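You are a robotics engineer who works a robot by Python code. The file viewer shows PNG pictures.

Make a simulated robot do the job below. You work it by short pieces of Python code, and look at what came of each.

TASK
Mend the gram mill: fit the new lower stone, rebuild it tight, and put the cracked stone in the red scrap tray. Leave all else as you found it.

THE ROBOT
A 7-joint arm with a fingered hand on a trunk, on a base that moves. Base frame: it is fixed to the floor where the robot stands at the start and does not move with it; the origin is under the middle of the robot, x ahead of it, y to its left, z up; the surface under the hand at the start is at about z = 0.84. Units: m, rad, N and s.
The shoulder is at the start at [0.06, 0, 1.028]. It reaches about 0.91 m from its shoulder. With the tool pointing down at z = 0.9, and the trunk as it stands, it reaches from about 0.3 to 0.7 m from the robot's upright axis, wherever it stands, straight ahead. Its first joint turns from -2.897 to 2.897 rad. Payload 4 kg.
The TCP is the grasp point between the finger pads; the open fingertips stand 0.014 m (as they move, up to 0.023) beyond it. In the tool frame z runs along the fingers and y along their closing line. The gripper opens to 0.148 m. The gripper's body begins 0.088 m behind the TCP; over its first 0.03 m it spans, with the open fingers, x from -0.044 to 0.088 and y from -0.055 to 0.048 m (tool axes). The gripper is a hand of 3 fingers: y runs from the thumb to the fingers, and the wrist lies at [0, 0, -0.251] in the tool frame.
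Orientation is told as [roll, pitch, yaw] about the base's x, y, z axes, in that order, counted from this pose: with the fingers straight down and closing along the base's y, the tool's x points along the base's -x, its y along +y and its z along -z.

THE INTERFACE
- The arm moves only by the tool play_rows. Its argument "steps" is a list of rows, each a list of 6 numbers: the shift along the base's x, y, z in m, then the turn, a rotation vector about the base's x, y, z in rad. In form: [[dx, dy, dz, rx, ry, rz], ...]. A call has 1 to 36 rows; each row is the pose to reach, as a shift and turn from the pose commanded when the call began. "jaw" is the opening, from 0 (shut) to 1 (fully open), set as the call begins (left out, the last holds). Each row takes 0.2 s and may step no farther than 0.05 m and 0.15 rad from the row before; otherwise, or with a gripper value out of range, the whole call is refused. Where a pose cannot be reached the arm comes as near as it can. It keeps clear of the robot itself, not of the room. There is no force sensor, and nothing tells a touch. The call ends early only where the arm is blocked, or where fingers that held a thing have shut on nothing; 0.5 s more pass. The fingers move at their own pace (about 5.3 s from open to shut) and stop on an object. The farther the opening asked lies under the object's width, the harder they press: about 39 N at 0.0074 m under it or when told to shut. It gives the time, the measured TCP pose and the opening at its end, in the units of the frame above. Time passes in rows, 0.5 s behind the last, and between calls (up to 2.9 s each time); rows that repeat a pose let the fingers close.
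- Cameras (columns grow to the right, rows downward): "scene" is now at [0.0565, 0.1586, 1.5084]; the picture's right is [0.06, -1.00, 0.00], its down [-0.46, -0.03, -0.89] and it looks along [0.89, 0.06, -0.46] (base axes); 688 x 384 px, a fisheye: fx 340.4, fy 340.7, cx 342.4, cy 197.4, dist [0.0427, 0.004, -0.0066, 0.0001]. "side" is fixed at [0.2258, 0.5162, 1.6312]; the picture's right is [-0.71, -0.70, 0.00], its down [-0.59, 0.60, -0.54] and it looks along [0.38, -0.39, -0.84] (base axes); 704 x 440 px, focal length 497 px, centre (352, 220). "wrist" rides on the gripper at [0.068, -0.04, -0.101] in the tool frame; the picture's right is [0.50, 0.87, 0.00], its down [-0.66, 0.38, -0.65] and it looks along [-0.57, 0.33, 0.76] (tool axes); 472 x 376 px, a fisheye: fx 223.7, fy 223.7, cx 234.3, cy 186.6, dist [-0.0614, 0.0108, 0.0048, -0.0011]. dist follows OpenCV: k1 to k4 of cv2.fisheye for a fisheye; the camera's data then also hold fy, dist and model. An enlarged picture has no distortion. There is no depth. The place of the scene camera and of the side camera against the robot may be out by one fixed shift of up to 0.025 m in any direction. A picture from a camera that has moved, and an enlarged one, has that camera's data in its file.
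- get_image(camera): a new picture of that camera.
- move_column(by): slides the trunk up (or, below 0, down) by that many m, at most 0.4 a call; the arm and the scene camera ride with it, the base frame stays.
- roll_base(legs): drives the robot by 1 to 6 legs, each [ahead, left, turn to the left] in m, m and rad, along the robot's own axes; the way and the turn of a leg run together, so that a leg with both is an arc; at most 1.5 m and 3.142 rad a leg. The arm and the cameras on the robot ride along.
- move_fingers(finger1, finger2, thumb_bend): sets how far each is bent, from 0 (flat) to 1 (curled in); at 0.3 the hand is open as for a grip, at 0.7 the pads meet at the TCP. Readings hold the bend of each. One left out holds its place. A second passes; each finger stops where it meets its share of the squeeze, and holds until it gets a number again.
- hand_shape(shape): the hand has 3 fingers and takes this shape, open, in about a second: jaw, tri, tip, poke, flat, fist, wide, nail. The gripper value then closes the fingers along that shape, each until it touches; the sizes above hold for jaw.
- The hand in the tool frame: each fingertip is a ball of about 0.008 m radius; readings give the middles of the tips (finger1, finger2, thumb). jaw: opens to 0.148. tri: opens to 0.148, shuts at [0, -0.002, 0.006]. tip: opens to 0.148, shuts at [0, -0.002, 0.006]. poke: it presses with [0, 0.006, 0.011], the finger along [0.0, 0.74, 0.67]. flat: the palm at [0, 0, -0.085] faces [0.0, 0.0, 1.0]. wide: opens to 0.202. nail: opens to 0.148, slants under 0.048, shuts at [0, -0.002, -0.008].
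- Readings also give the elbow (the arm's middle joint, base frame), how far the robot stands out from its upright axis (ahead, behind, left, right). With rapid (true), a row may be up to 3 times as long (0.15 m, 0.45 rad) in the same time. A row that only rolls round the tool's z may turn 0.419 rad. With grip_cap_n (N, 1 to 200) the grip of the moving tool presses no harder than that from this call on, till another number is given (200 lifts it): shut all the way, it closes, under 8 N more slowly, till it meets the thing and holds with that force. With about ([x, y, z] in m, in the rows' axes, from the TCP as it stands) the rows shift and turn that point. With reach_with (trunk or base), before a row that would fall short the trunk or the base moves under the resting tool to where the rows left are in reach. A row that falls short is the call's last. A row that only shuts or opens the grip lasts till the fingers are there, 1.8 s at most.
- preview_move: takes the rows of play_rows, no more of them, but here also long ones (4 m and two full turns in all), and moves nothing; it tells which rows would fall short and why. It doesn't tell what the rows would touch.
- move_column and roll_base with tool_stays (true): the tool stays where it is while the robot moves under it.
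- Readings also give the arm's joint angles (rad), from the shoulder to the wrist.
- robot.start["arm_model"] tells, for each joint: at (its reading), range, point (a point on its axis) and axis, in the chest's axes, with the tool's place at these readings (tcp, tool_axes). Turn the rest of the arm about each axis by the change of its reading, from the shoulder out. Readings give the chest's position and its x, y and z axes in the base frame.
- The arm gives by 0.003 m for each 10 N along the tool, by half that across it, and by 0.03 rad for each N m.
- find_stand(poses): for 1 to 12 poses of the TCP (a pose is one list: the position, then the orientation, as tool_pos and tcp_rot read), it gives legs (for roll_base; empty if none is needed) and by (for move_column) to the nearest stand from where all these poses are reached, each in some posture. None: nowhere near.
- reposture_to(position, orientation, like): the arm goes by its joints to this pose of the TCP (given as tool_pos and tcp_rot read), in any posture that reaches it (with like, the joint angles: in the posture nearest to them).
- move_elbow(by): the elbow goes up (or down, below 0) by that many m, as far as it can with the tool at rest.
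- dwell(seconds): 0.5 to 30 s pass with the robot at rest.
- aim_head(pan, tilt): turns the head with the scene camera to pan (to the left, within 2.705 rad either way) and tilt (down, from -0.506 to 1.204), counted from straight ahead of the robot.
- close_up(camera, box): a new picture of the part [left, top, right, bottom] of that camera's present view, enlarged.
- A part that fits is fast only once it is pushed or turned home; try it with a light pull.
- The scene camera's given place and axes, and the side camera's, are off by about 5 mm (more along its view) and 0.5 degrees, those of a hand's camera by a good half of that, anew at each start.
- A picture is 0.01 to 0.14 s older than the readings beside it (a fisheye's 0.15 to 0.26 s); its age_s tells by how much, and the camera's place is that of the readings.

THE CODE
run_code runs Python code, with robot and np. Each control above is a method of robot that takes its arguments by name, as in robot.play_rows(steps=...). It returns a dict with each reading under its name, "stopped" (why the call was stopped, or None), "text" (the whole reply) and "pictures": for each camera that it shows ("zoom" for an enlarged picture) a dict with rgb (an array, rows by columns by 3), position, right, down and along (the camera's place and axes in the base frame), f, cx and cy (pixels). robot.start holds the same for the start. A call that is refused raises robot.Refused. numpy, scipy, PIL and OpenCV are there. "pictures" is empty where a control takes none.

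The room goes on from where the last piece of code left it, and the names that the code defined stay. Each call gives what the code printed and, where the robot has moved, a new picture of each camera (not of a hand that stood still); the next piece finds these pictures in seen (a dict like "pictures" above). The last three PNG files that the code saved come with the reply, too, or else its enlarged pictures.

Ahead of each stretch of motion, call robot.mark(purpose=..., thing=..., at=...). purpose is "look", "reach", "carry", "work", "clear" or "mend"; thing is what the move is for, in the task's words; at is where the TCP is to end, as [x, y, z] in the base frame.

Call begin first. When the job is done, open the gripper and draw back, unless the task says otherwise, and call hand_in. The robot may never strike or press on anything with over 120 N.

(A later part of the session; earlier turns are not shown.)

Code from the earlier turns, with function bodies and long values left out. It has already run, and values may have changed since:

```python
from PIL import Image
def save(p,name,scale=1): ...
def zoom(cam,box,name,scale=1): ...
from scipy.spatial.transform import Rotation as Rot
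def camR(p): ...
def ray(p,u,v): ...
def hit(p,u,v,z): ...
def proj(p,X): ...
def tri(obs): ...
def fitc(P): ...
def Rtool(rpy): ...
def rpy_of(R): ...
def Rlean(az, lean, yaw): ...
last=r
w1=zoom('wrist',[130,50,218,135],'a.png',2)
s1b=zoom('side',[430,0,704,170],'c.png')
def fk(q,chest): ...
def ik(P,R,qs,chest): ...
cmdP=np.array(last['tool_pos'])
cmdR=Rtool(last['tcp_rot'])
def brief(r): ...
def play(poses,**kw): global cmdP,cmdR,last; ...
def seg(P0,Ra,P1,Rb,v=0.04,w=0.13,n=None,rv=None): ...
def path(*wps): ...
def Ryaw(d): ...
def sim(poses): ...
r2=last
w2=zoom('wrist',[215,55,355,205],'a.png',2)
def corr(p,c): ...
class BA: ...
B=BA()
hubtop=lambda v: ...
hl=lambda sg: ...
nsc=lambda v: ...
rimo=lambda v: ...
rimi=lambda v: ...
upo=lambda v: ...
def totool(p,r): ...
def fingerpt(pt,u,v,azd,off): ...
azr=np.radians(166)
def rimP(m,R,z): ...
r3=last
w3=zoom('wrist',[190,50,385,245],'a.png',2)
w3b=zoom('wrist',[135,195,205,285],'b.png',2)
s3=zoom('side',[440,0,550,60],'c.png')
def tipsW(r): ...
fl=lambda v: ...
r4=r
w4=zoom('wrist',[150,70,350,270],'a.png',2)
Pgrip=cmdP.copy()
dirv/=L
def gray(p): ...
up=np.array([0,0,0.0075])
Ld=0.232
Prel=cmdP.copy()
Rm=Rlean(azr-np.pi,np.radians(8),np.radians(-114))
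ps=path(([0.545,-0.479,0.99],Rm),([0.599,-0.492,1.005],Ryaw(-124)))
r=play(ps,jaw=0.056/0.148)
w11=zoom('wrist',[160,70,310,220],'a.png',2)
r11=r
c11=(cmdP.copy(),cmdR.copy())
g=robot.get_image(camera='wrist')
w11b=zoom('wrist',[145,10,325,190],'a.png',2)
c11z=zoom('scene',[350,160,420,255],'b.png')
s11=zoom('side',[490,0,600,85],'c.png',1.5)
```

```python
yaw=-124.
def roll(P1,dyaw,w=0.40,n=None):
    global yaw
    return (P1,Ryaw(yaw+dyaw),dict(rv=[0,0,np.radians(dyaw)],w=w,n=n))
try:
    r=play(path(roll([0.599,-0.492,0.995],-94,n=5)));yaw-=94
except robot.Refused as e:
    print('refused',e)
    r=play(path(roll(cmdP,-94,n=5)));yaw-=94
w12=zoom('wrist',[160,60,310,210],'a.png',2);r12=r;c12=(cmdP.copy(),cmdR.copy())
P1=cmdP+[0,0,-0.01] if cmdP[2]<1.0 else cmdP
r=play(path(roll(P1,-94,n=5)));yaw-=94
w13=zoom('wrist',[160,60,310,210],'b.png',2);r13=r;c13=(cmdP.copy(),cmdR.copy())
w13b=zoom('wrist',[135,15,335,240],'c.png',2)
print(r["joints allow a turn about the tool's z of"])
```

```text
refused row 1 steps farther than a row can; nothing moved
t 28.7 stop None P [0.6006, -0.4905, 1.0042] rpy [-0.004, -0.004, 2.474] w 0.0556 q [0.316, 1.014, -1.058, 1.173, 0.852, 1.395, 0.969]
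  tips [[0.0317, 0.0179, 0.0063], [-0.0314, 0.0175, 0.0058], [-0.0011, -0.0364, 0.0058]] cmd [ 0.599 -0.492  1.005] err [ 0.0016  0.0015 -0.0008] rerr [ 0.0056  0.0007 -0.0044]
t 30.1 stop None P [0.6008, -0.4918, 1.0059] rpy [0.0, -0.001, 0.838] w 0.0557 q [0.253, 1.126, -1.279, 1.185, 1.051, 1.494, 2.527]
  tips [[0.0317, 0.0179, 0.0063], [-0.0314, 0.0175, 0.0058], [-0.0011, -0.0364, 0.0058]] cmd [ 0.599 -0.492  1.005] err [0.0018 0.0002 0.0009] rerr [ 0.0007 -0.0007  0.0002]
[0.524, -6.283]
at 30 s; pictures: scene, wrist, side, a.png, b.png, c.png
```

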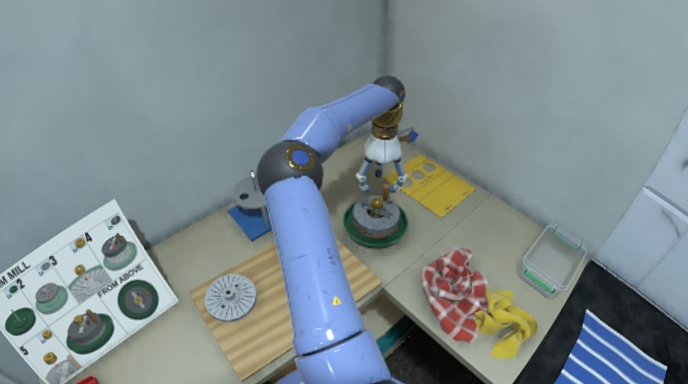

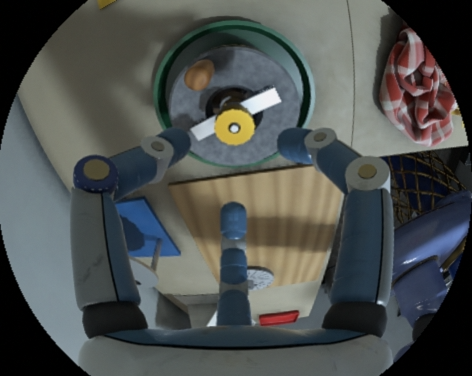

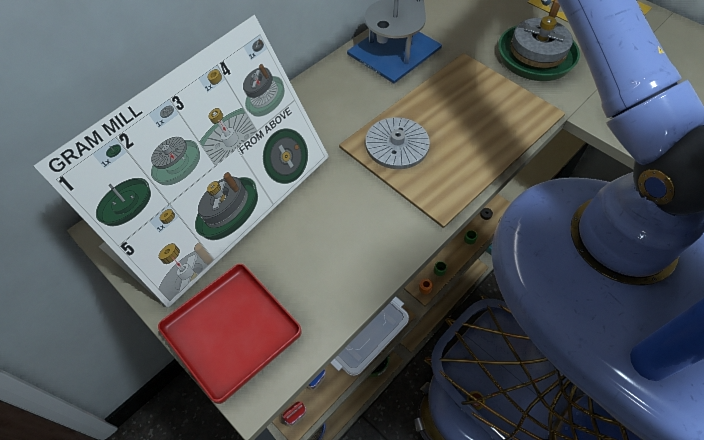

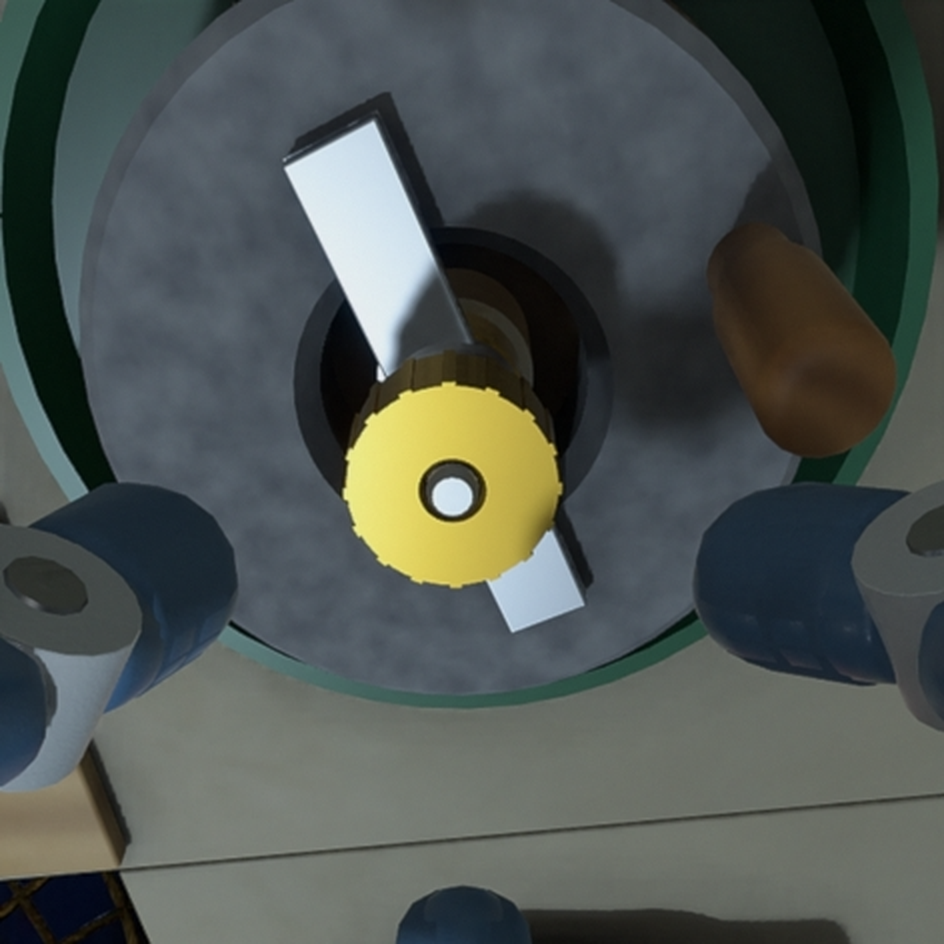

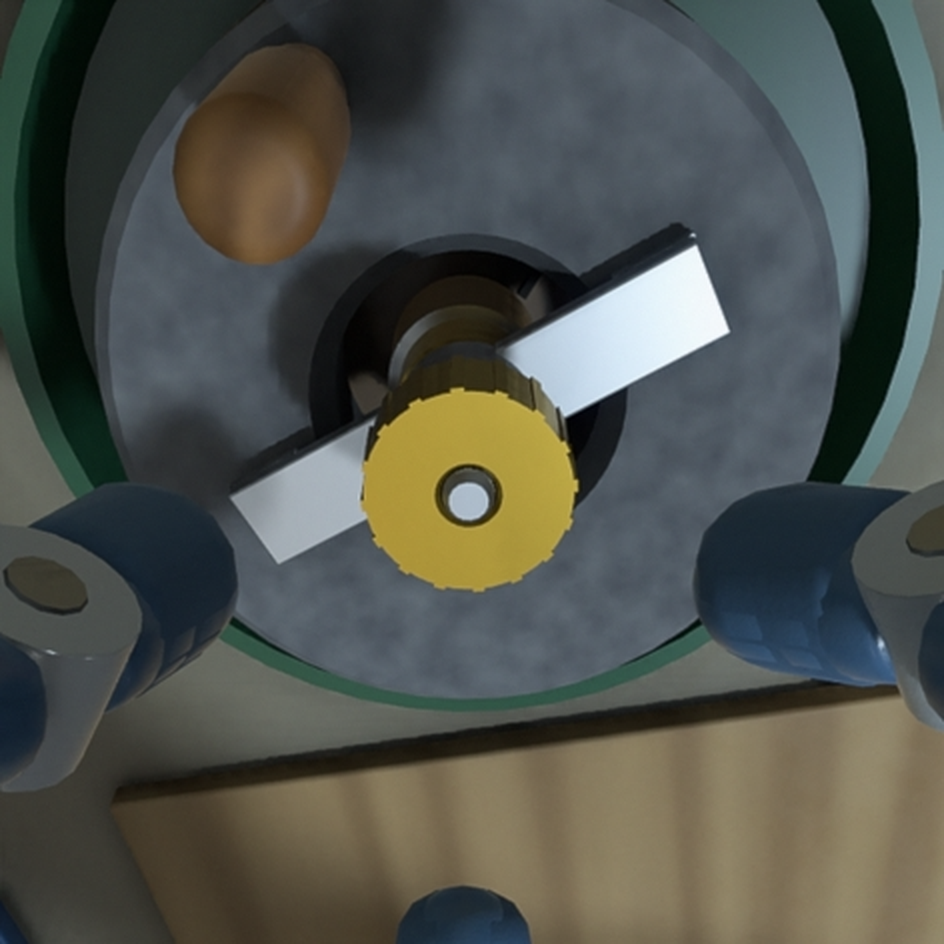

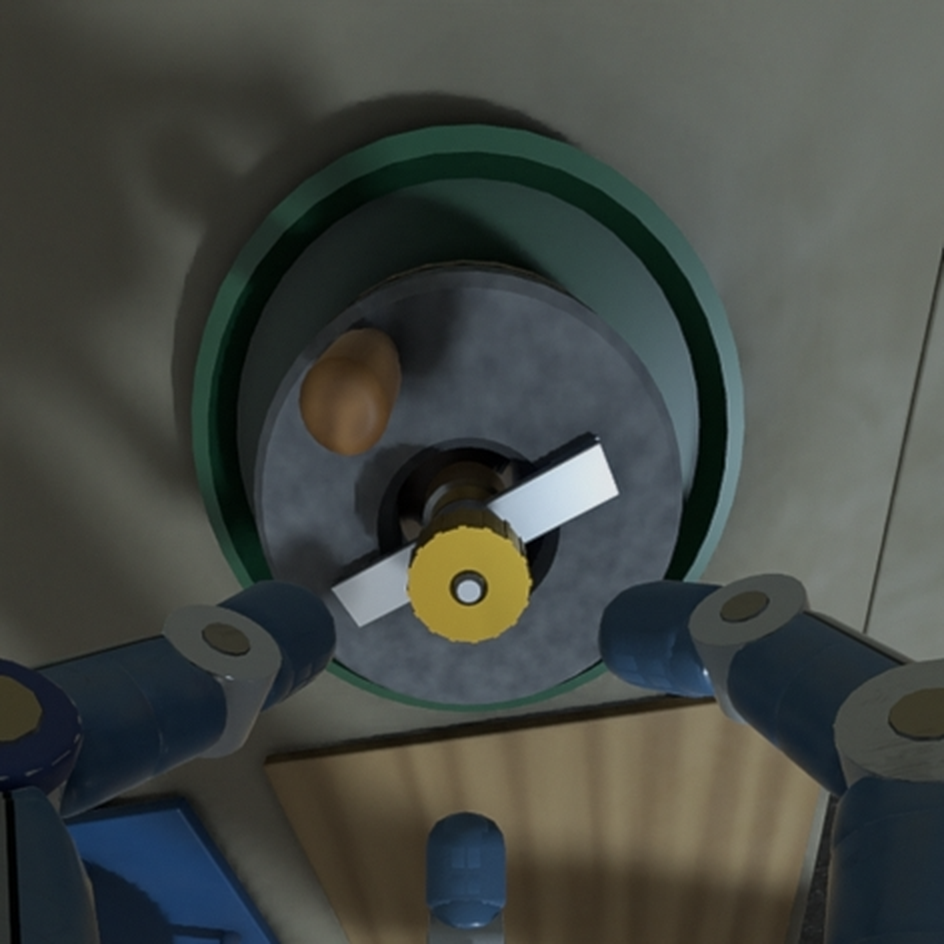

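```python
c13z=zoom('scene',[340,160,420,255],'b.png')
a30=np.radians(-30);tl=np.arccos(0.7563)
mP=np.array([0.079*np.cos(a30),0.079*np.sin(a30),-0.1007])
m_al=np.array([-np.sin(tl)*np.cos(a30),-np.sin(tl)*np.sin(a30),np.cos(tl)]);m_r=np.array([.5,np.sqrt(.75),0]);m_d=np.cross(m_al,m_r)
mR=np.array([m_r,m_d,m_al]).T
def wcam(p,P,R,he):
    q={k:p[k] for k in p if k!='rgb'};q['rgb']=p['rgb']
    q['position']=P+R@(mP+mR@he[:3]);Rn=R@mR@Rot.from_rotvec(he[3:]).as_matrix()
    q['right'],q['down'],q['along']=Rn.T;return q
def fused(p,r,c=None):
    Rc=camR(p);U,_,Vt=np.linalg.svd(Rc);Rc=U@Vt;R2=Rc@mR.T
    Rs=[R2,Rtool(r['tcp_rot'])]+([c[1]] if c else [])
    R=Rot.from_matrix(np.array(Rs)).mean().as_matrix()
    Ps=[np.array(p['position'])-R@mP,np.array(r['tool_pos'])]+([c[0]] if c else [])
    return np.mean(Ps,0),R
class BA2(BA):
    def __init__(s):
        super().__init__();s.views={}
    def view(s,n,p,r,c=None,sp=.0005,sr=.0015):
        s.views[n]=fused(p,r,c);s.add(n,np.zeros(6),[sp]*3+[sr]*3)
    def pose(s,v,n):
        P,R=s.views[n];d=v[n];return P+d[:3],Rot.from_rotvec(d[3:]).as_matrix()@R
    def cam(s,v,cam,p):
        if cam=='tool':return wcam(p,np.zeros(3),np.eye(3),v['wrist'])
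        if cam in s.views:return wcam(p,*s.pose(v,cam),v['wrist'])
        return corr(p,v[cam])
    def ball(s,cam,p,uvs,fn,rad=.008,sc=1,sig=2.):
        s.obs.append(('b',cam,p,np.array(uvs,float)/sc,(fn,rad),sig))
    def res1(s,v,o):
        t,cam,p,uv,fn,sig=o
        if t=='k': return np.atleast_1d(fn(v))/sig
        q=s.cam(v,cam,p)
        if t=='p':return (proj(q,fn(v))-uv.reshape(-1,2)).ravel()/sig
        D=np.c_[(uv[:,0]-q['cx'])/q['f'],(uv[:,1]-q['cy'])/q['f'],np.ones(len(uv))]@camR(q).T;o_=q['position']
        if t=='b':
            C=fn[0](v)-o_;d=np.linalg.norm(C);D/=np.linalg.norm(D,axis=1)[:,None]
            return (np.arccos(D@C/d)-np.arcsin(fn[1]/d))*q['f']/sig
        x,y,z,r=fn(v);c=np.array([x,y,z])
        H=o_+D*((z-o_[2])/D[:,2])[:,None];a=np.arctan2(H[:,1]-y,H[:,0]-x)
        A=proj(q,c+r*np.c_[np.cos(a),np.sin(a),0*a]);B_=proj(q,c+r*np.c_[np.cos(a+.01),np.sin(a+.01),0*a])
        T=B_-A;T/=np.linalg.norm(T,axis=1)[:,None];E=uv-A
        return (T[:,0]*E[:,1]-T[:,1]*E[:,0])/sig
def tipT(w,i,z=.006):
    a=np.radians([30,150,-90][i]);rho=w/2+.008;return np.array([rho*np.cos(a),rho*np.sin(a),z])
C=BA2()
C.view('v11',w11,r11,c11);C.view('v12',w12,r12,c12);C.view('v13',w13,r13,c13)
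C.add('m',[.6,-.492]);C.add('ztop',.943);C.add('znut',.94);C.add('rnut',.016);C.add('bar',[.6,-.492,.91,.45,.042,.007])
top=lambda v:np.r_[v['m'],v['ztop']]
def barc(idx):
    def f(v):
        x,y,z,a,l,w=v['bar'];e=np.array([np.cos(a),np.sin(a),0]);n=np.array([-e[1],e[0],0])
        return np.array([np.array([x,y,z])+s1_*l*e+s2_*w*n for s1_,s2_ in [(1,1),(1,-1),(-1,-1),(-1,1)]])[idx]
    return f
C.pt('v11',w11,(473.5,408),top,2);C.pt('v12',w12,(452.5,496.5),top,2);C.pt('v13',w13,(469,501.5),top,2)
C.pt('scene',c11z,(287.5,297.5),top);C.pt('side',s11,(562,157),top,1.5)
C.pt('v11',w11,[(726,169),(751,266),(256,455),(214,379)],barc([0,1,2,3]),2)
C.pt('v12',w12,[(284,165),(375,119),(584,604),(512,632)],barc([0,1,2,3]),2)
C.pt('v13',w13,[(278,563),(230,496),(696,245),(730,330)],barc([0,1,2,3]),2)
C.pt('scene',c11z,[(173,325),(190,304),(395,391),(378,415)],barc([0,1,2,3]),1,1.5)
C.pt('side',s11,[(366,224),(383,195),(685,282),(672,314)],barc([0,1,2,3]),1.5,1.5)
nutc=lambda v:(*v['m'],v['znut'][0],v['rnut'][0])
C.circ('v11',w11,[(364,395),(584,395),(474,292),(474,501)],nutc,2)
C.circ('v12',w12,[(345,485),(560,485),(452,384),(452,585)],nutc,2)
C.circ('v13',w13,[(363,490),(576,490),(469,390),(469,590)],nutc,2)
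C.add('rim',[.87,.092]);C.add('rimi',.087)
rimo2=lambda v:(*v['m'],*v['rim']);rimi2=lambda v:(*v['m'],v['rim'][0],v['rimi'][0])
C.circ('v11',w11b,[(142,510),(801,510),(472,151),(470,856)],rimo2,2)
C.circ('v11',w11b,[(162,520),(780,520),(472,183)],rimi2,2)
C.circ('v13',w13b,[(192,420),(744,420),(468,124),(470,710)],rimo2,2)
C.circ('v13',w13b,[(209,430),(726,430),(468,152)],rimi2,2)
C.circ('v12',w12,[(938,180),(455,708)],rimo2,2)
C.circ('side',s11,[(169,345),(799,425),(540,585)],rimo2,1.5)
C.circ('scene',c11z,[(511,460),(260,617)],rimo2,1)
C.add('yc',[.737,-.657,.845]);C.add('yc2',[.493,-.66,.845]);C.add('bc1',[.72,-.375,.855]);C.add('bc2',[.447,-.365,.855])
C.pt('side',s11,(392,15),'yc',1.5);C.pt('v11',w11,(153,824),'yc2',2);C.pt('side',s1b,(473,112),'yc2')
C.pt('v13',w13,(112,803),'bc1',2,2);C.pt('side',s3,(150,339),'bc1',1,2)
C.pt('v12',w12,(118,867),'bc2',2,2);C.pt('side',s1b,(348,290),'bc2',1,1.5)
# earlier views
C.view('v2',w2,r2);C.view('v3',w3,r3);C.view('v4',w4,r4)
C.pt('v2',w2,(45,780),'yc',2);C.pt('v3',w3b,(703,160),'yc',2,2);C.pt('v4',w4,(212,824),'yc',2)
r1=dict(tool_pos=[0.5681,0.0329,1.1383],tcp_rot=[.001,.001,.002]);C.view('v1',w1,r1)
for k in ('ns','nsz','hubh','rs','rh','hole'):C.add(k,B.v[k])
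for o in B.obs[:13]: C.obs.append((o[0],'v1' if o[1]=='wrist' else o[1],*o[2:]))
C.add('hd',[.615,-.545,.96]);C.pt('v11',w11,(595,745),'hd',2,4);C.pt('v12',w12,(825,385),'hd',2,4);C.pt('v13',w13,(250,180),'hd',2,4)
C.ball('tool',w13,[(120,482),(180,490),(222,525),(238,575),(228,618)],lambda v:tipT(.056,2),sc=2,sig=4)
C.ball('tool',w13,[(790,484),(745,493),(705,530),(694,575),(705,622)],lambda v:tipT(.056,0),sc=2,sig=4)
C.ball('tool',w11,[(394,890),(410,848),(464,827),(515,847),(534,890)],lambda v:tipT(.056,1),sc=2,sig=4)
C.add('cap',[.051,-.013,.01],[.01,.01,.001])
def caps(v):
    rr,z,o=v['cap'];out=[]
    for azd,sg in((30,-1),(-90,1)):
        a=np.radians(azd);e=np.array([np.cos(a),np.sin(a),0]);out.append(rr*e+sg*o*np.array([-e[1],e[0],0])+[0,0,z])
    return np.array(out)
C.pt('tool',w13b,[(745,606),(226,638)],caps,2,2)
import time;t=time.time();C.solve();print(time.time()-t)
```

```text
side [ 0.0059 -0.005   0.0109  0.0018 -0.0012  0.0055] +- [0.0032 0.0033 0.0037 0.0026 0.0027 0.0019]
scene [ 0.0125  0.0034  0.0008 -0.003  -0.0016  0.0054] +- [0.0041 0.0045 0.0017 0.005  0.0043 0.0022]
wrist [-0.0016  0.001   0.0027  0.0059  0.0085 -0.0018] +- [0.0004 0.0005 0.0009 0.0022 0.0023 0.0024]
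v11 [-0.0002  0.0005 -0.0003  0.0009 -0.0002 -0.0028] +- [0.0004 0.0004 0.0004 0.0014 0.0014 0.0014]
v12 [ 0.0002 -0.0006  0.0001  0.0001 -0.0001  0.0025] +- [0.0004 0.0003 0.0004 0.0014 0.0014 0.0014]
v13 [-0.0005  0.0001  0.0002  0.0002 -0.0001  0.0011] +- [0.0004 0.0004 0.0004 0.0014 0.0014 0.0014]
m [ 0.6    -0.4896] +- [0.0003 0.0003]
ztop [0.9422] +- [0.0009]
znut [0.9404] +- [0.0009]
rnut [0.0161] +- [0.0001]
bar [ 0.6001 -0.4895  0.91    0.2975  0.0446  0.0076] +- [0.0003 0.0003 0.0009 0.0034 0.0002 0.0001]
rim [0.8673 0.0928] +- [0.001  0.0003]
rimi [0.0875] +- [0.0003]
yc [ 0.7375 -0.6624  0.8415] +- [0.001  0.0026 0.002 ]
yc2 [ 0.4911 -0.6628  0.8438] +- [0.0008 0.0021 0.0019]
bc1 [ 0.7279 -0.3746  0.849 ] +- [0.0009 0.0011 0.0014]
bc2 [ 0.4499 -0.3667  0.8511] +- [0.0012 0.0012 0.0016]
v2 [-0.0002 -0.     -0.0001  0.      0.0003 -0.0003] +- [0.0005 0.0005 0.0005 0.0015 0.0015 0.0015]
v3 [ 0.      0.0001 -0.0001  0.0003 -0.      0.0001] +- [0.0004 0.0005 0.0005 0.0015 0.0015 0.0015]
v4 [ 0.0004 -0.0001  0.0003 -0.0005 -0.0001  0.0005] +- [0.0004 0.0005 0.0005 0.0015 0.0015 0.0015]
v1 [ 0.0003  0.     -0.0001 -0.     -0.0004  0.0001] +- [0.0005 0.0005 0.0005 0.0015 0.0015 0.0015]
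ns [ 0.6459 -0.0458] +- [0.0011 0.0007]
nsz [0.8656] +- [0.0022]
hubh [0.018] +- [0.0004]
rs [0.065] +- [0.0003]
rh [0.014] +- [0.0002]
hole [ 0.032  -1.0593] +- [0.0002 0.0049]
hd [ 0.6157 -0.5404  0.9579] +- [0.0007 0.0007 0.0016]
cap [ 0.047  -0.0173  0.0103] +- [0.0005 0.0017 0.001 ]
rms [0.3, 0.3, 0.3, 0.5, 0.5, 1.7, 1.2, 0.7, 0.6, 0.5, 0.3, 0.3, 0.2, 0.6, 0.2, 0.3, 0.3, 0.2, 0.5, 0.6, 0.4, 0.0, 0.0, 0.3, 0.2, 1.1, 1.1, 0.4, 0.3, 0.8, 0.7, 0.3, 0.5, 0.3, 0.3, 0.4, 0.4, 0.3, 0.6, 1.0, 0.9, 0.6, 0.2, 0.6, 0.5, 0.4, 1.0, 0.8, 1.1, 3.7]
1.9156231880187988
at 30 s; pictures: b.png
```

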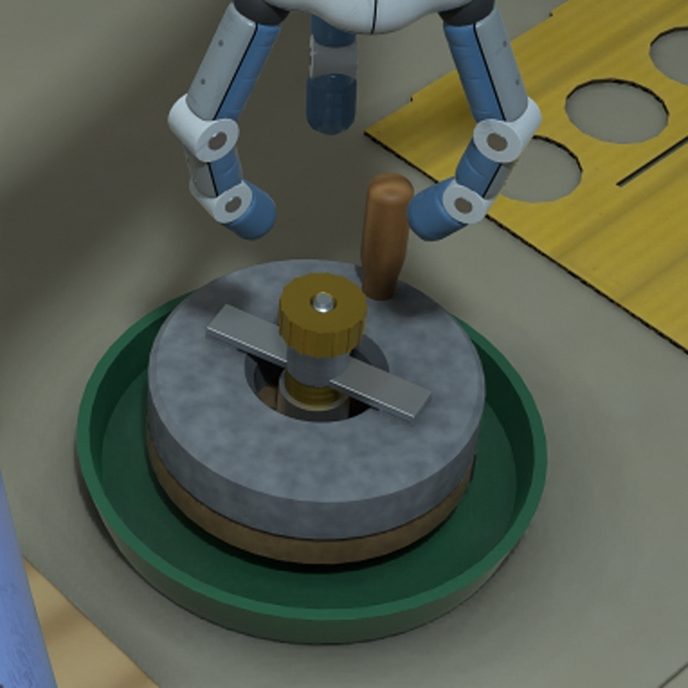

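```python
C.obs.pop();C.solve(['wrist','m','ztop','znut','hd','nsz','ns','rim','bar'])
def front_z(q,u,v,m,r):
    o,d=ray(q,u,v);a=d[:2]@d[:2];b=2*d[:2]@(o[:2]-m);c=(o[:2]-m)@(o[:2]-m)-r*r
    t=(-b-np.sqrt(max(b*b-4*a*c,0)))/2/a;return round(float(o[2]+t*d[2]),4)
m=C.v['m'].copy()
qs=C.cam(C.v,'side',s11);qc=C.cam(C.v,'scene',c13z)
for n,rr,a,b in [('nut top',.016,(558,197),(323,330)),('nut bot',.016,(546,237),(321,358)),('hub bot',.012,(528,288),(315,387)),('spacer bot',.011,(510,320),(313,405)),('lowhub top',.014,(507,329),(312,412)),('upper top',.065,(520,424),(315,501)),('upper bot',.065,(515,484),(312,538)),('lower top',.065,(515,489),(312,541)),('lower bot',.065,(510,525),(310,563)),('pan bot',.088,(510,633),(305,643))]:
    print(n,front_z(qs,a[0]/1.5,a[1]/1.5,m,rr),front_z(qc,*b,m,rr))
for n,a,b,z in [('hub',(486,255),(574,262),.915),('spacer',(472,290),(553,298),.9)]:
    print(n,np.linalg.norm(hit(qs,a[0]/1.5,a[1]/1.5,z)-hit(qs,b[0]/1.5,b[1]/1.5,z)),np.linalg.norm(hit(qs,500/1.5,160/1.5,.94)-hit(qs,620/1.5,167/1.5,.94)))
```

```text
wrist [-0.0008  0.001   0.0027  0.0062  0.0076 -0.0048] +- [0.0004 0.0005 0.0009 0.0022 0.0024 0.0025]
m [ 0.6    -0.4897] +- [0.0003 0.0003]
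ztop [0.9423] +- [0.0009]
znut [0.9405] +- [0.0009]
bar [ 0.6001 -0.4896  0.9101  0.2996  0.0446  0.0076] +- [0.0003 0.0003 0.0009 0.0035 0.0002 0.0001]
rim [0.8672 0.0928] +- [0.001  0.0003]
ns [ 0.646  -0.0458] +- [0.0011 0.0007]
nsz [0.8655] +- [0.0022]
hd [ 0.6159 -0.5405  0.9579] +- [0.0007 0.0007 0.0016]
rms [0.1, 0.2, 0.1, 0.5, 0.5, 1.7, 1.3, 0.7, 0.6, 0.5, 0.3, 0.2, 0.2, 0.5, 0.2, 0.2, 0.4, 0.1, 0.4, 0.5, 0.2, 0.1, 0.1, 0.2, 0.2, 1.1, 1.0, 0.4, 0.3, 0.6, 0.6, 0.3, 0.5, 0.2, 0.3, 0.4, 0.4, 0.3, 0.7, 1.0, 0.9, 0.6, 0.2, 0.6, 0.5, 0.4, 0.7, 0.6, 0.9]
nut top 0.94 0.9419
nut bot 0.9271 0.9271
hub bot 0.9072 0.9071
spacer bot 0.8953 0.8961
lowhub top 0.8943 0.8953
upper top 0.9006 0.9015
upper bot 0.8802 0.8806
lower top 0.8784 0.8788
lower bot 0.8656 0.866
pan bot 0.8454 0.8467
hub 0.024944936008194626 0.03360637001316124
spacer 0.023231330437900245 0.03360637001316124
at 30 s; pictures: none, as the robot has not moved
```

```python
offs=[C.pose(C.v,n)[0]+C.pose(C.v,n)[1][:,2]*.06+[0,0,.06]-c[0] for n,c in(('v11',c11),('v12',c12),('v13',c13))];print(offs)
off=np.mean(offs,0);HE=C.v['wrist'].copy()
mc=m-off[:2];print(mc)
def M(z):return np.r_[mc,z]
robot.mark(purpose="reach",thing="nut of the gram mill",at=[.6,-.49,.94])
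r=play(path((M(.965),None,dict(n=2)),(M(.940),None,dict(n=3))),jaw=0.044/0.148)
wa=zoom('wrist',[170,110,300,240],'a.png',2)
r=play([(cmdP,cmdR)],jaw=0,grip_cap_n=39)
n0=dict(w=zoom('wrist',[170,110,300,240],'a.png',2),s=zoom('side',[520,0,580,50],'s.png'),c=zoom('scene',[350,180,405,235],'s.png'))
robot.mark(purpose="work",thing="nut of the gram mill (unscrew)",at=[.6,-.49,.941])
r=play(path(roll(M(.9402),50,w=.14)));yaw+=50
n1=dict(w=zoom('wrist',[170,110,300,240],'b.png',2),s=zoom('side',[520,0,580,50],'s.png'),c=zoom('scene',[350,180,405,235],'s.png'))
import os
os.remove('s.png')
def side_by(ps,name,scale=1):
    h=max(p['rgb'].shape[0] for p in ps)
    im=np.hstack([np.pad(np.asarray(p['rgb']),((0,h-p['rgb'].shape[0]),(0,0),(0,0))) for p in ps]);save({'rgb':im},name,scale)
side_by([n0['c'],n1['c']],'c.png')
```

```text
[array([-0.0003,  0.0005,  0.0006]), array([0.0016, 0.0003, 0.0001]), array([0.0013, 0.0004, 0.0004])]
[ 0.5992 -0.4901]
t 31.5 stop None P [0.6015, -0.4888, 0.9402] rpy [-0.001, -0.002, 0.841] w 0.0442 q [0.236, 1.208, -1.232, 1.265, 1.117, 1.382, 2.48]
  tips [[0.025, 0.0145, 0.006], [-0.0254, 0.0143, 0.0065], [0.0001, -0.0304, 0.006]] cmd [ 0.5992 -0.4901  0.94  ] err [0.0023 0.0013 0.0002] rerr [ 0.0008 -0.0021  0.0032]
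t 33.2 stop None P [0.6015, -0.4893, 0.9398] rpy [0.0, -0.001, 0.836] w 0.028 q [0.236, 1.21, -1.232, 1.265, 1.119, 1.381, 2.482]
  tips [[0.0176, 0.0104, 0.005], [-0.0162, 0.01, 0.0044], [0.0, -0.0195, 0.0047]] cmd [ 0.5992 -0.4901  0.94  ] err [ 0.0023  0.0008 -0.0002] rerr [ 0.0007 -0.0007 -0.0018]
t 35.1 stop None P [0.6014, -0.4893, 0.9401] rpy [-0.008, -0.001, 1.712] w 0.0274 q [0.269, 1.141, -1.117, 1.267, 1.016, 1.312, 1.641]
  tips [[0.0126, 0.0139, 0.0037], [-0.0176, 0.0053, 0.0042], [0.0, -0.0195, 0.0047]] cmd [ 0.5992 -0.4901  0.9402] err [ 0.0022  0.0008 -0.0001] rerr [ 0.0021 -0.0078  0.0016]
at 35 s; pictures: scene, wrist, side, a.png, b.png, c.png
```

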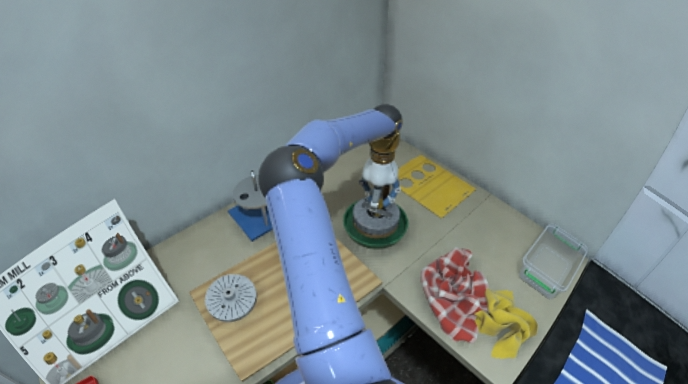

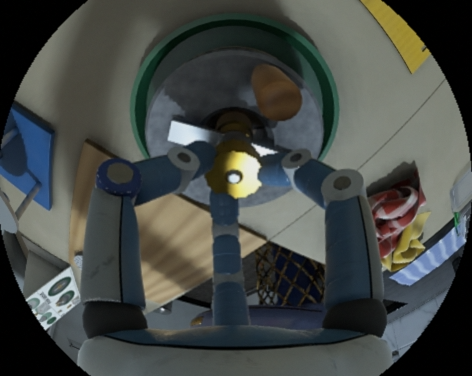

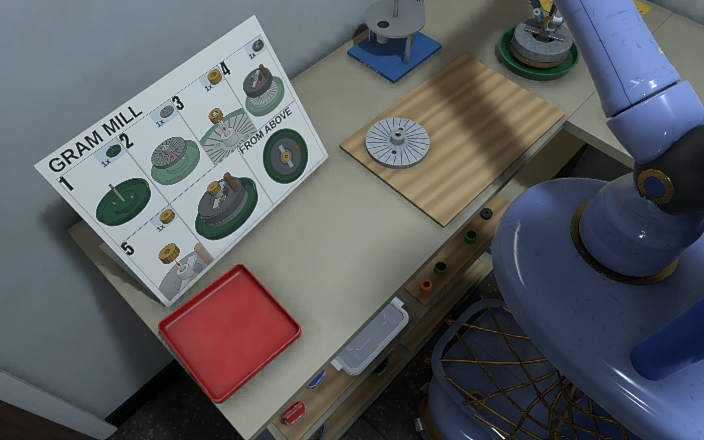

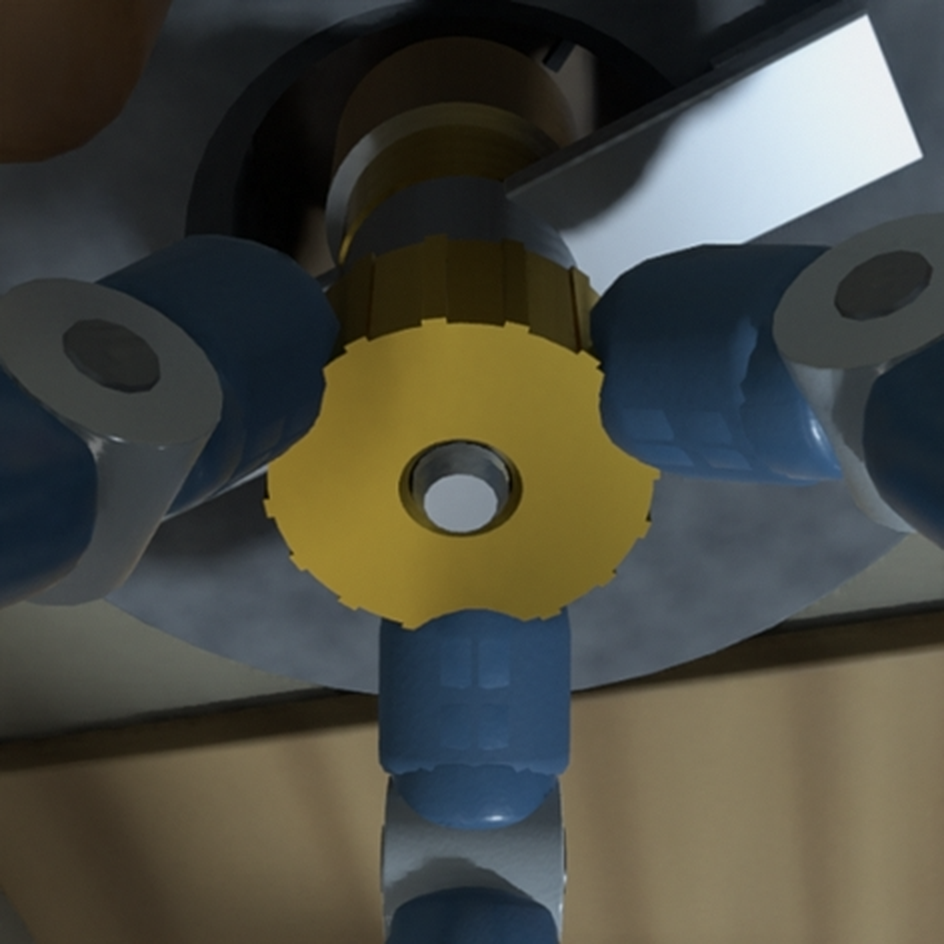

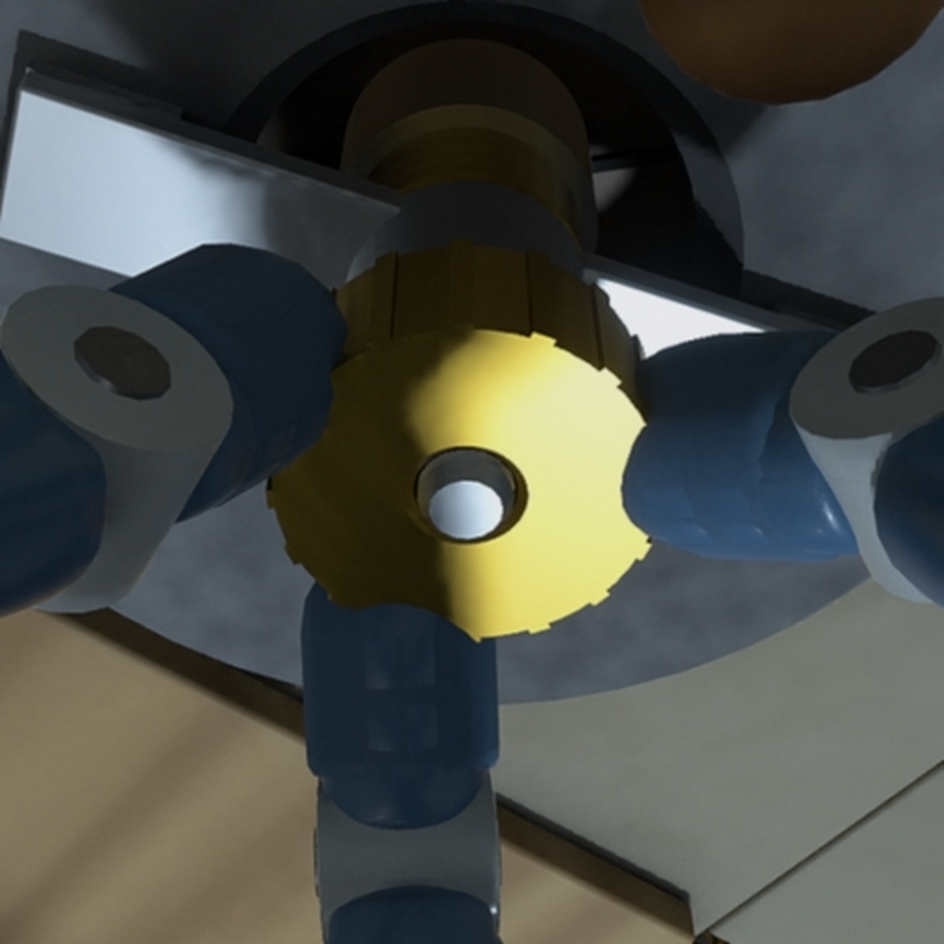

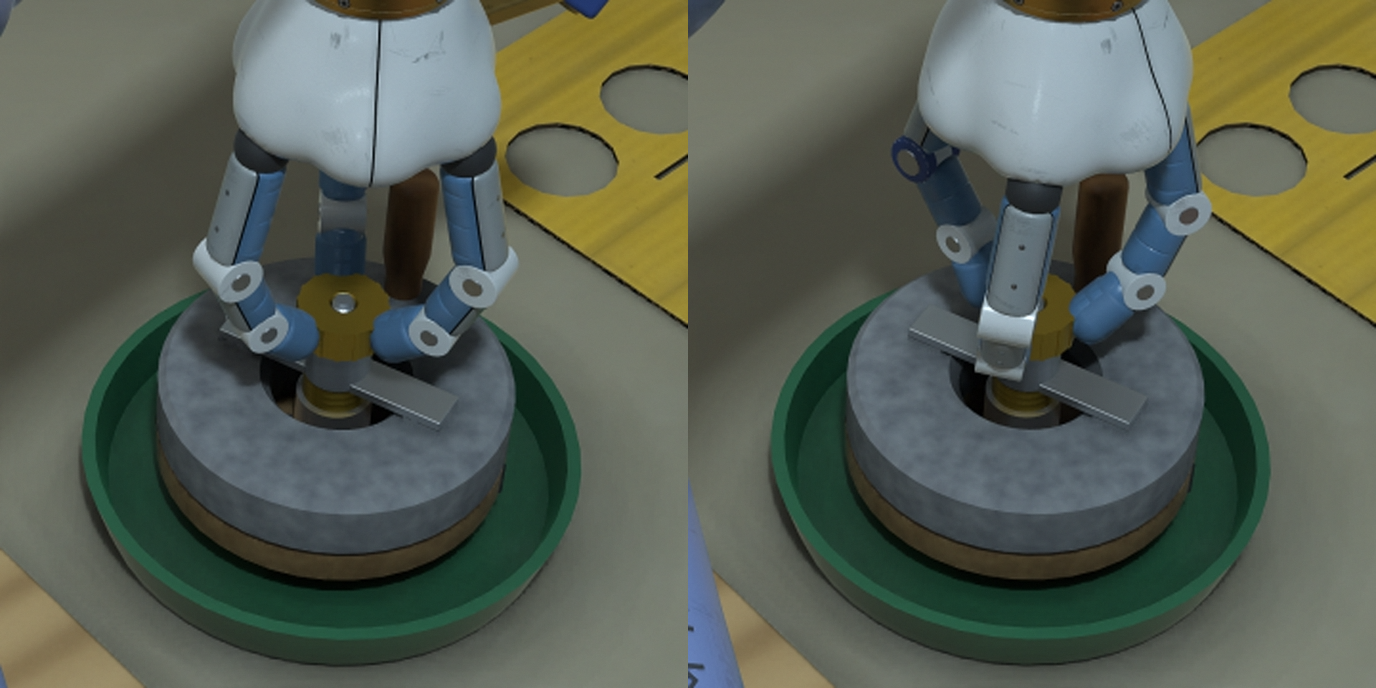

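```python
def crop(p,box,s):
    return np.asarray(Image.fromarray(np.asarray(p['rgb']).astype('uint8')).crop(box).resize(((box[2]-box[0])*s,(box[3]-box[1])*s),Image.BICUBIC))
A=np.hstack([crop(n0['w'],(190,205,275,285),8),crop(n1['w'],(193,208,278,288),8)])
Image.fromarray(A).save('a.png')
side_by([n0['s'],n1['s']],'b.png')
A=np.hstack([crop(n0['c'],(280,260,410,400),5),crop(n1['c'],(280,260,410,400),5)])
Image.fromarray(A).save('c.png')
```

```text
at 35 s; pictures: a.png, b.png, c.png
```

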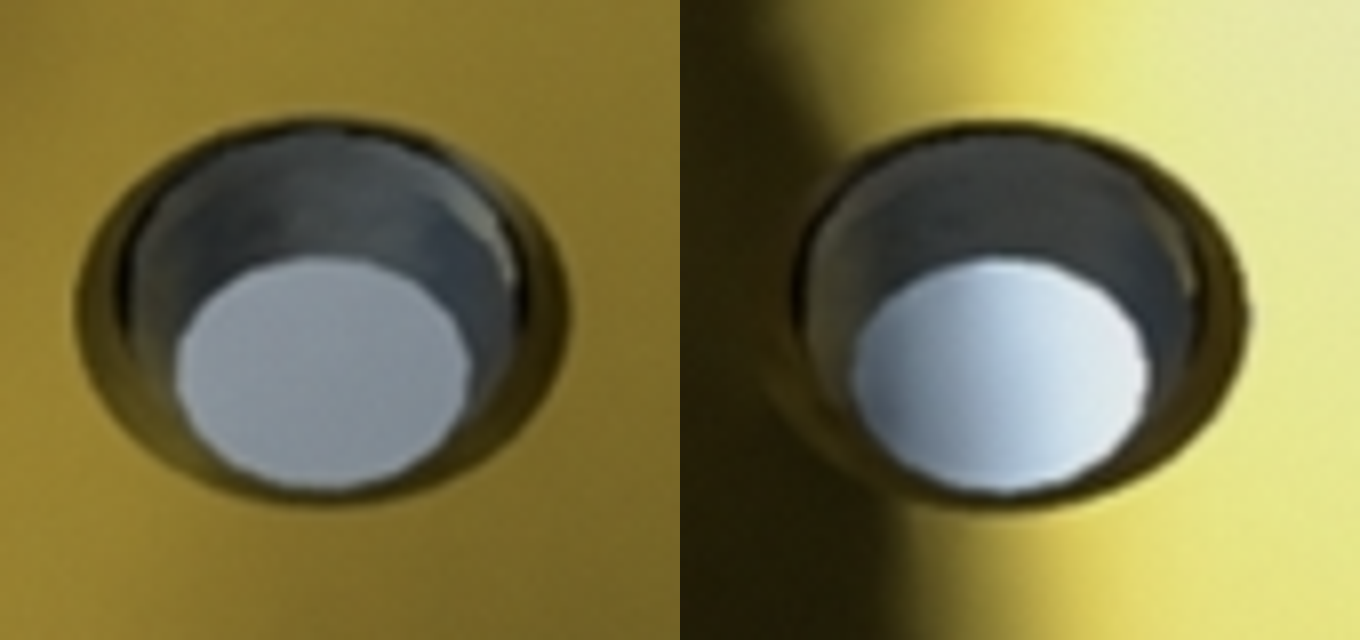

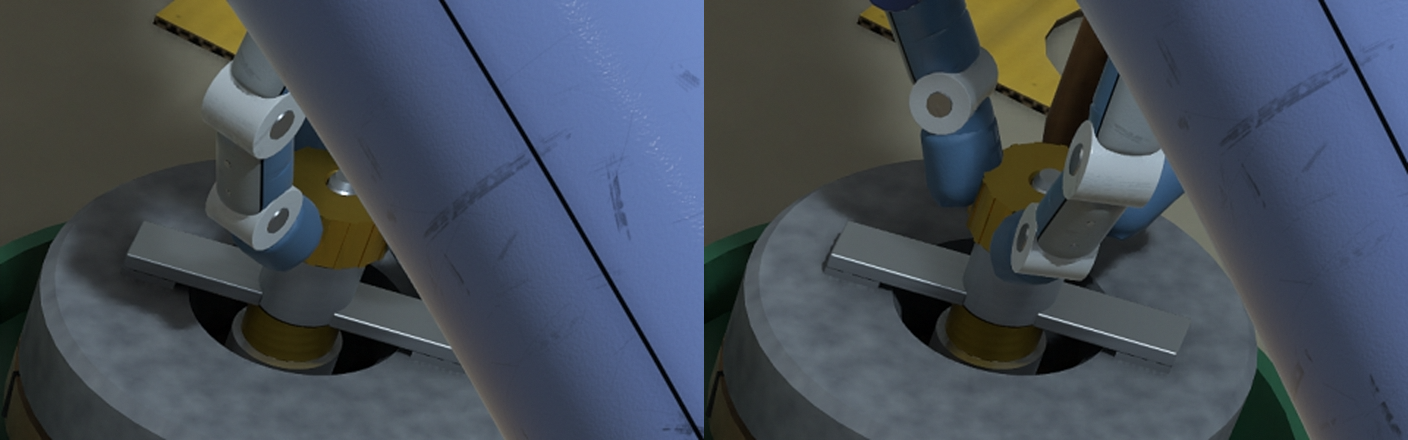

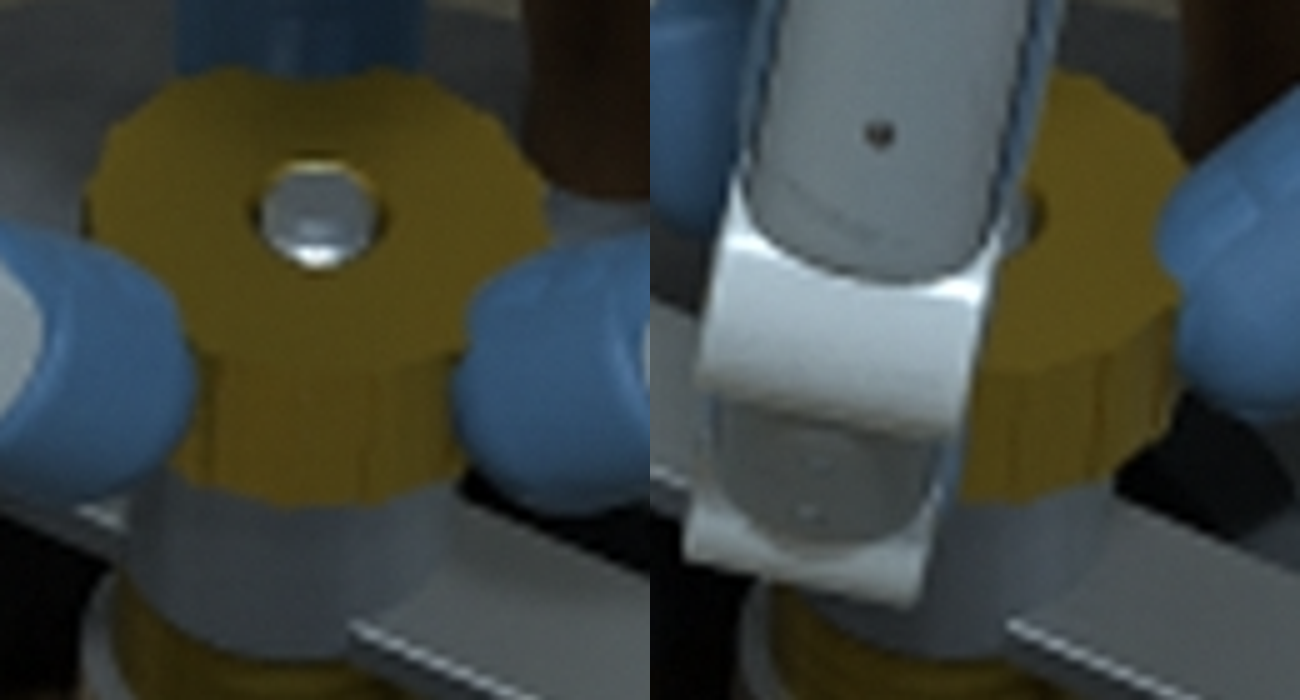

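```python
r=play(path(roll(M(.9404),34,w=.14)));yaw+=34
def nz():
    o=dict(w=robot.close_up(camera='wrist',box=[170,110,300,240])['pictures']['zoom'],s=robot.close_up(camera='side',box=[520,0,580,50])['pictures']['zoom'],c=robot.close_up(camera='scene',box=[350,180,405,235])['pictures']['zoom'],r=last,cmd=(cmdP.copy(),cmdR.copy()))
    return o
n2=nz();save(n2['w'],'a.png',2);side_by([n1['c'],n2['c']],'b.png');side_by([n1['s'],n2['s']],'c.png')
```

```text
t 36.6 stop None P [0.5957, -0.4858, 0.9394] rpy [-0.001, -0.003, 2.303] w 0.0273 q [0.286, 1.098, -1.047, 1.276, 0.937, 1.278, 1.077]
  tips [[0.0275, 0.0017, 0.0059], [-0.0014, 0.0165, 0.0003], [0.0003, -0.0176, 0.0023]] cmd [ 0.5992 -0.4901  0.9404] err [-0.0035  0.0043 -0.001 ] rerr [ 0.0029  0.0013 -0.0008]
at 37 s; pictures: scene, wrist, side, a.png, b.png, c.png
```

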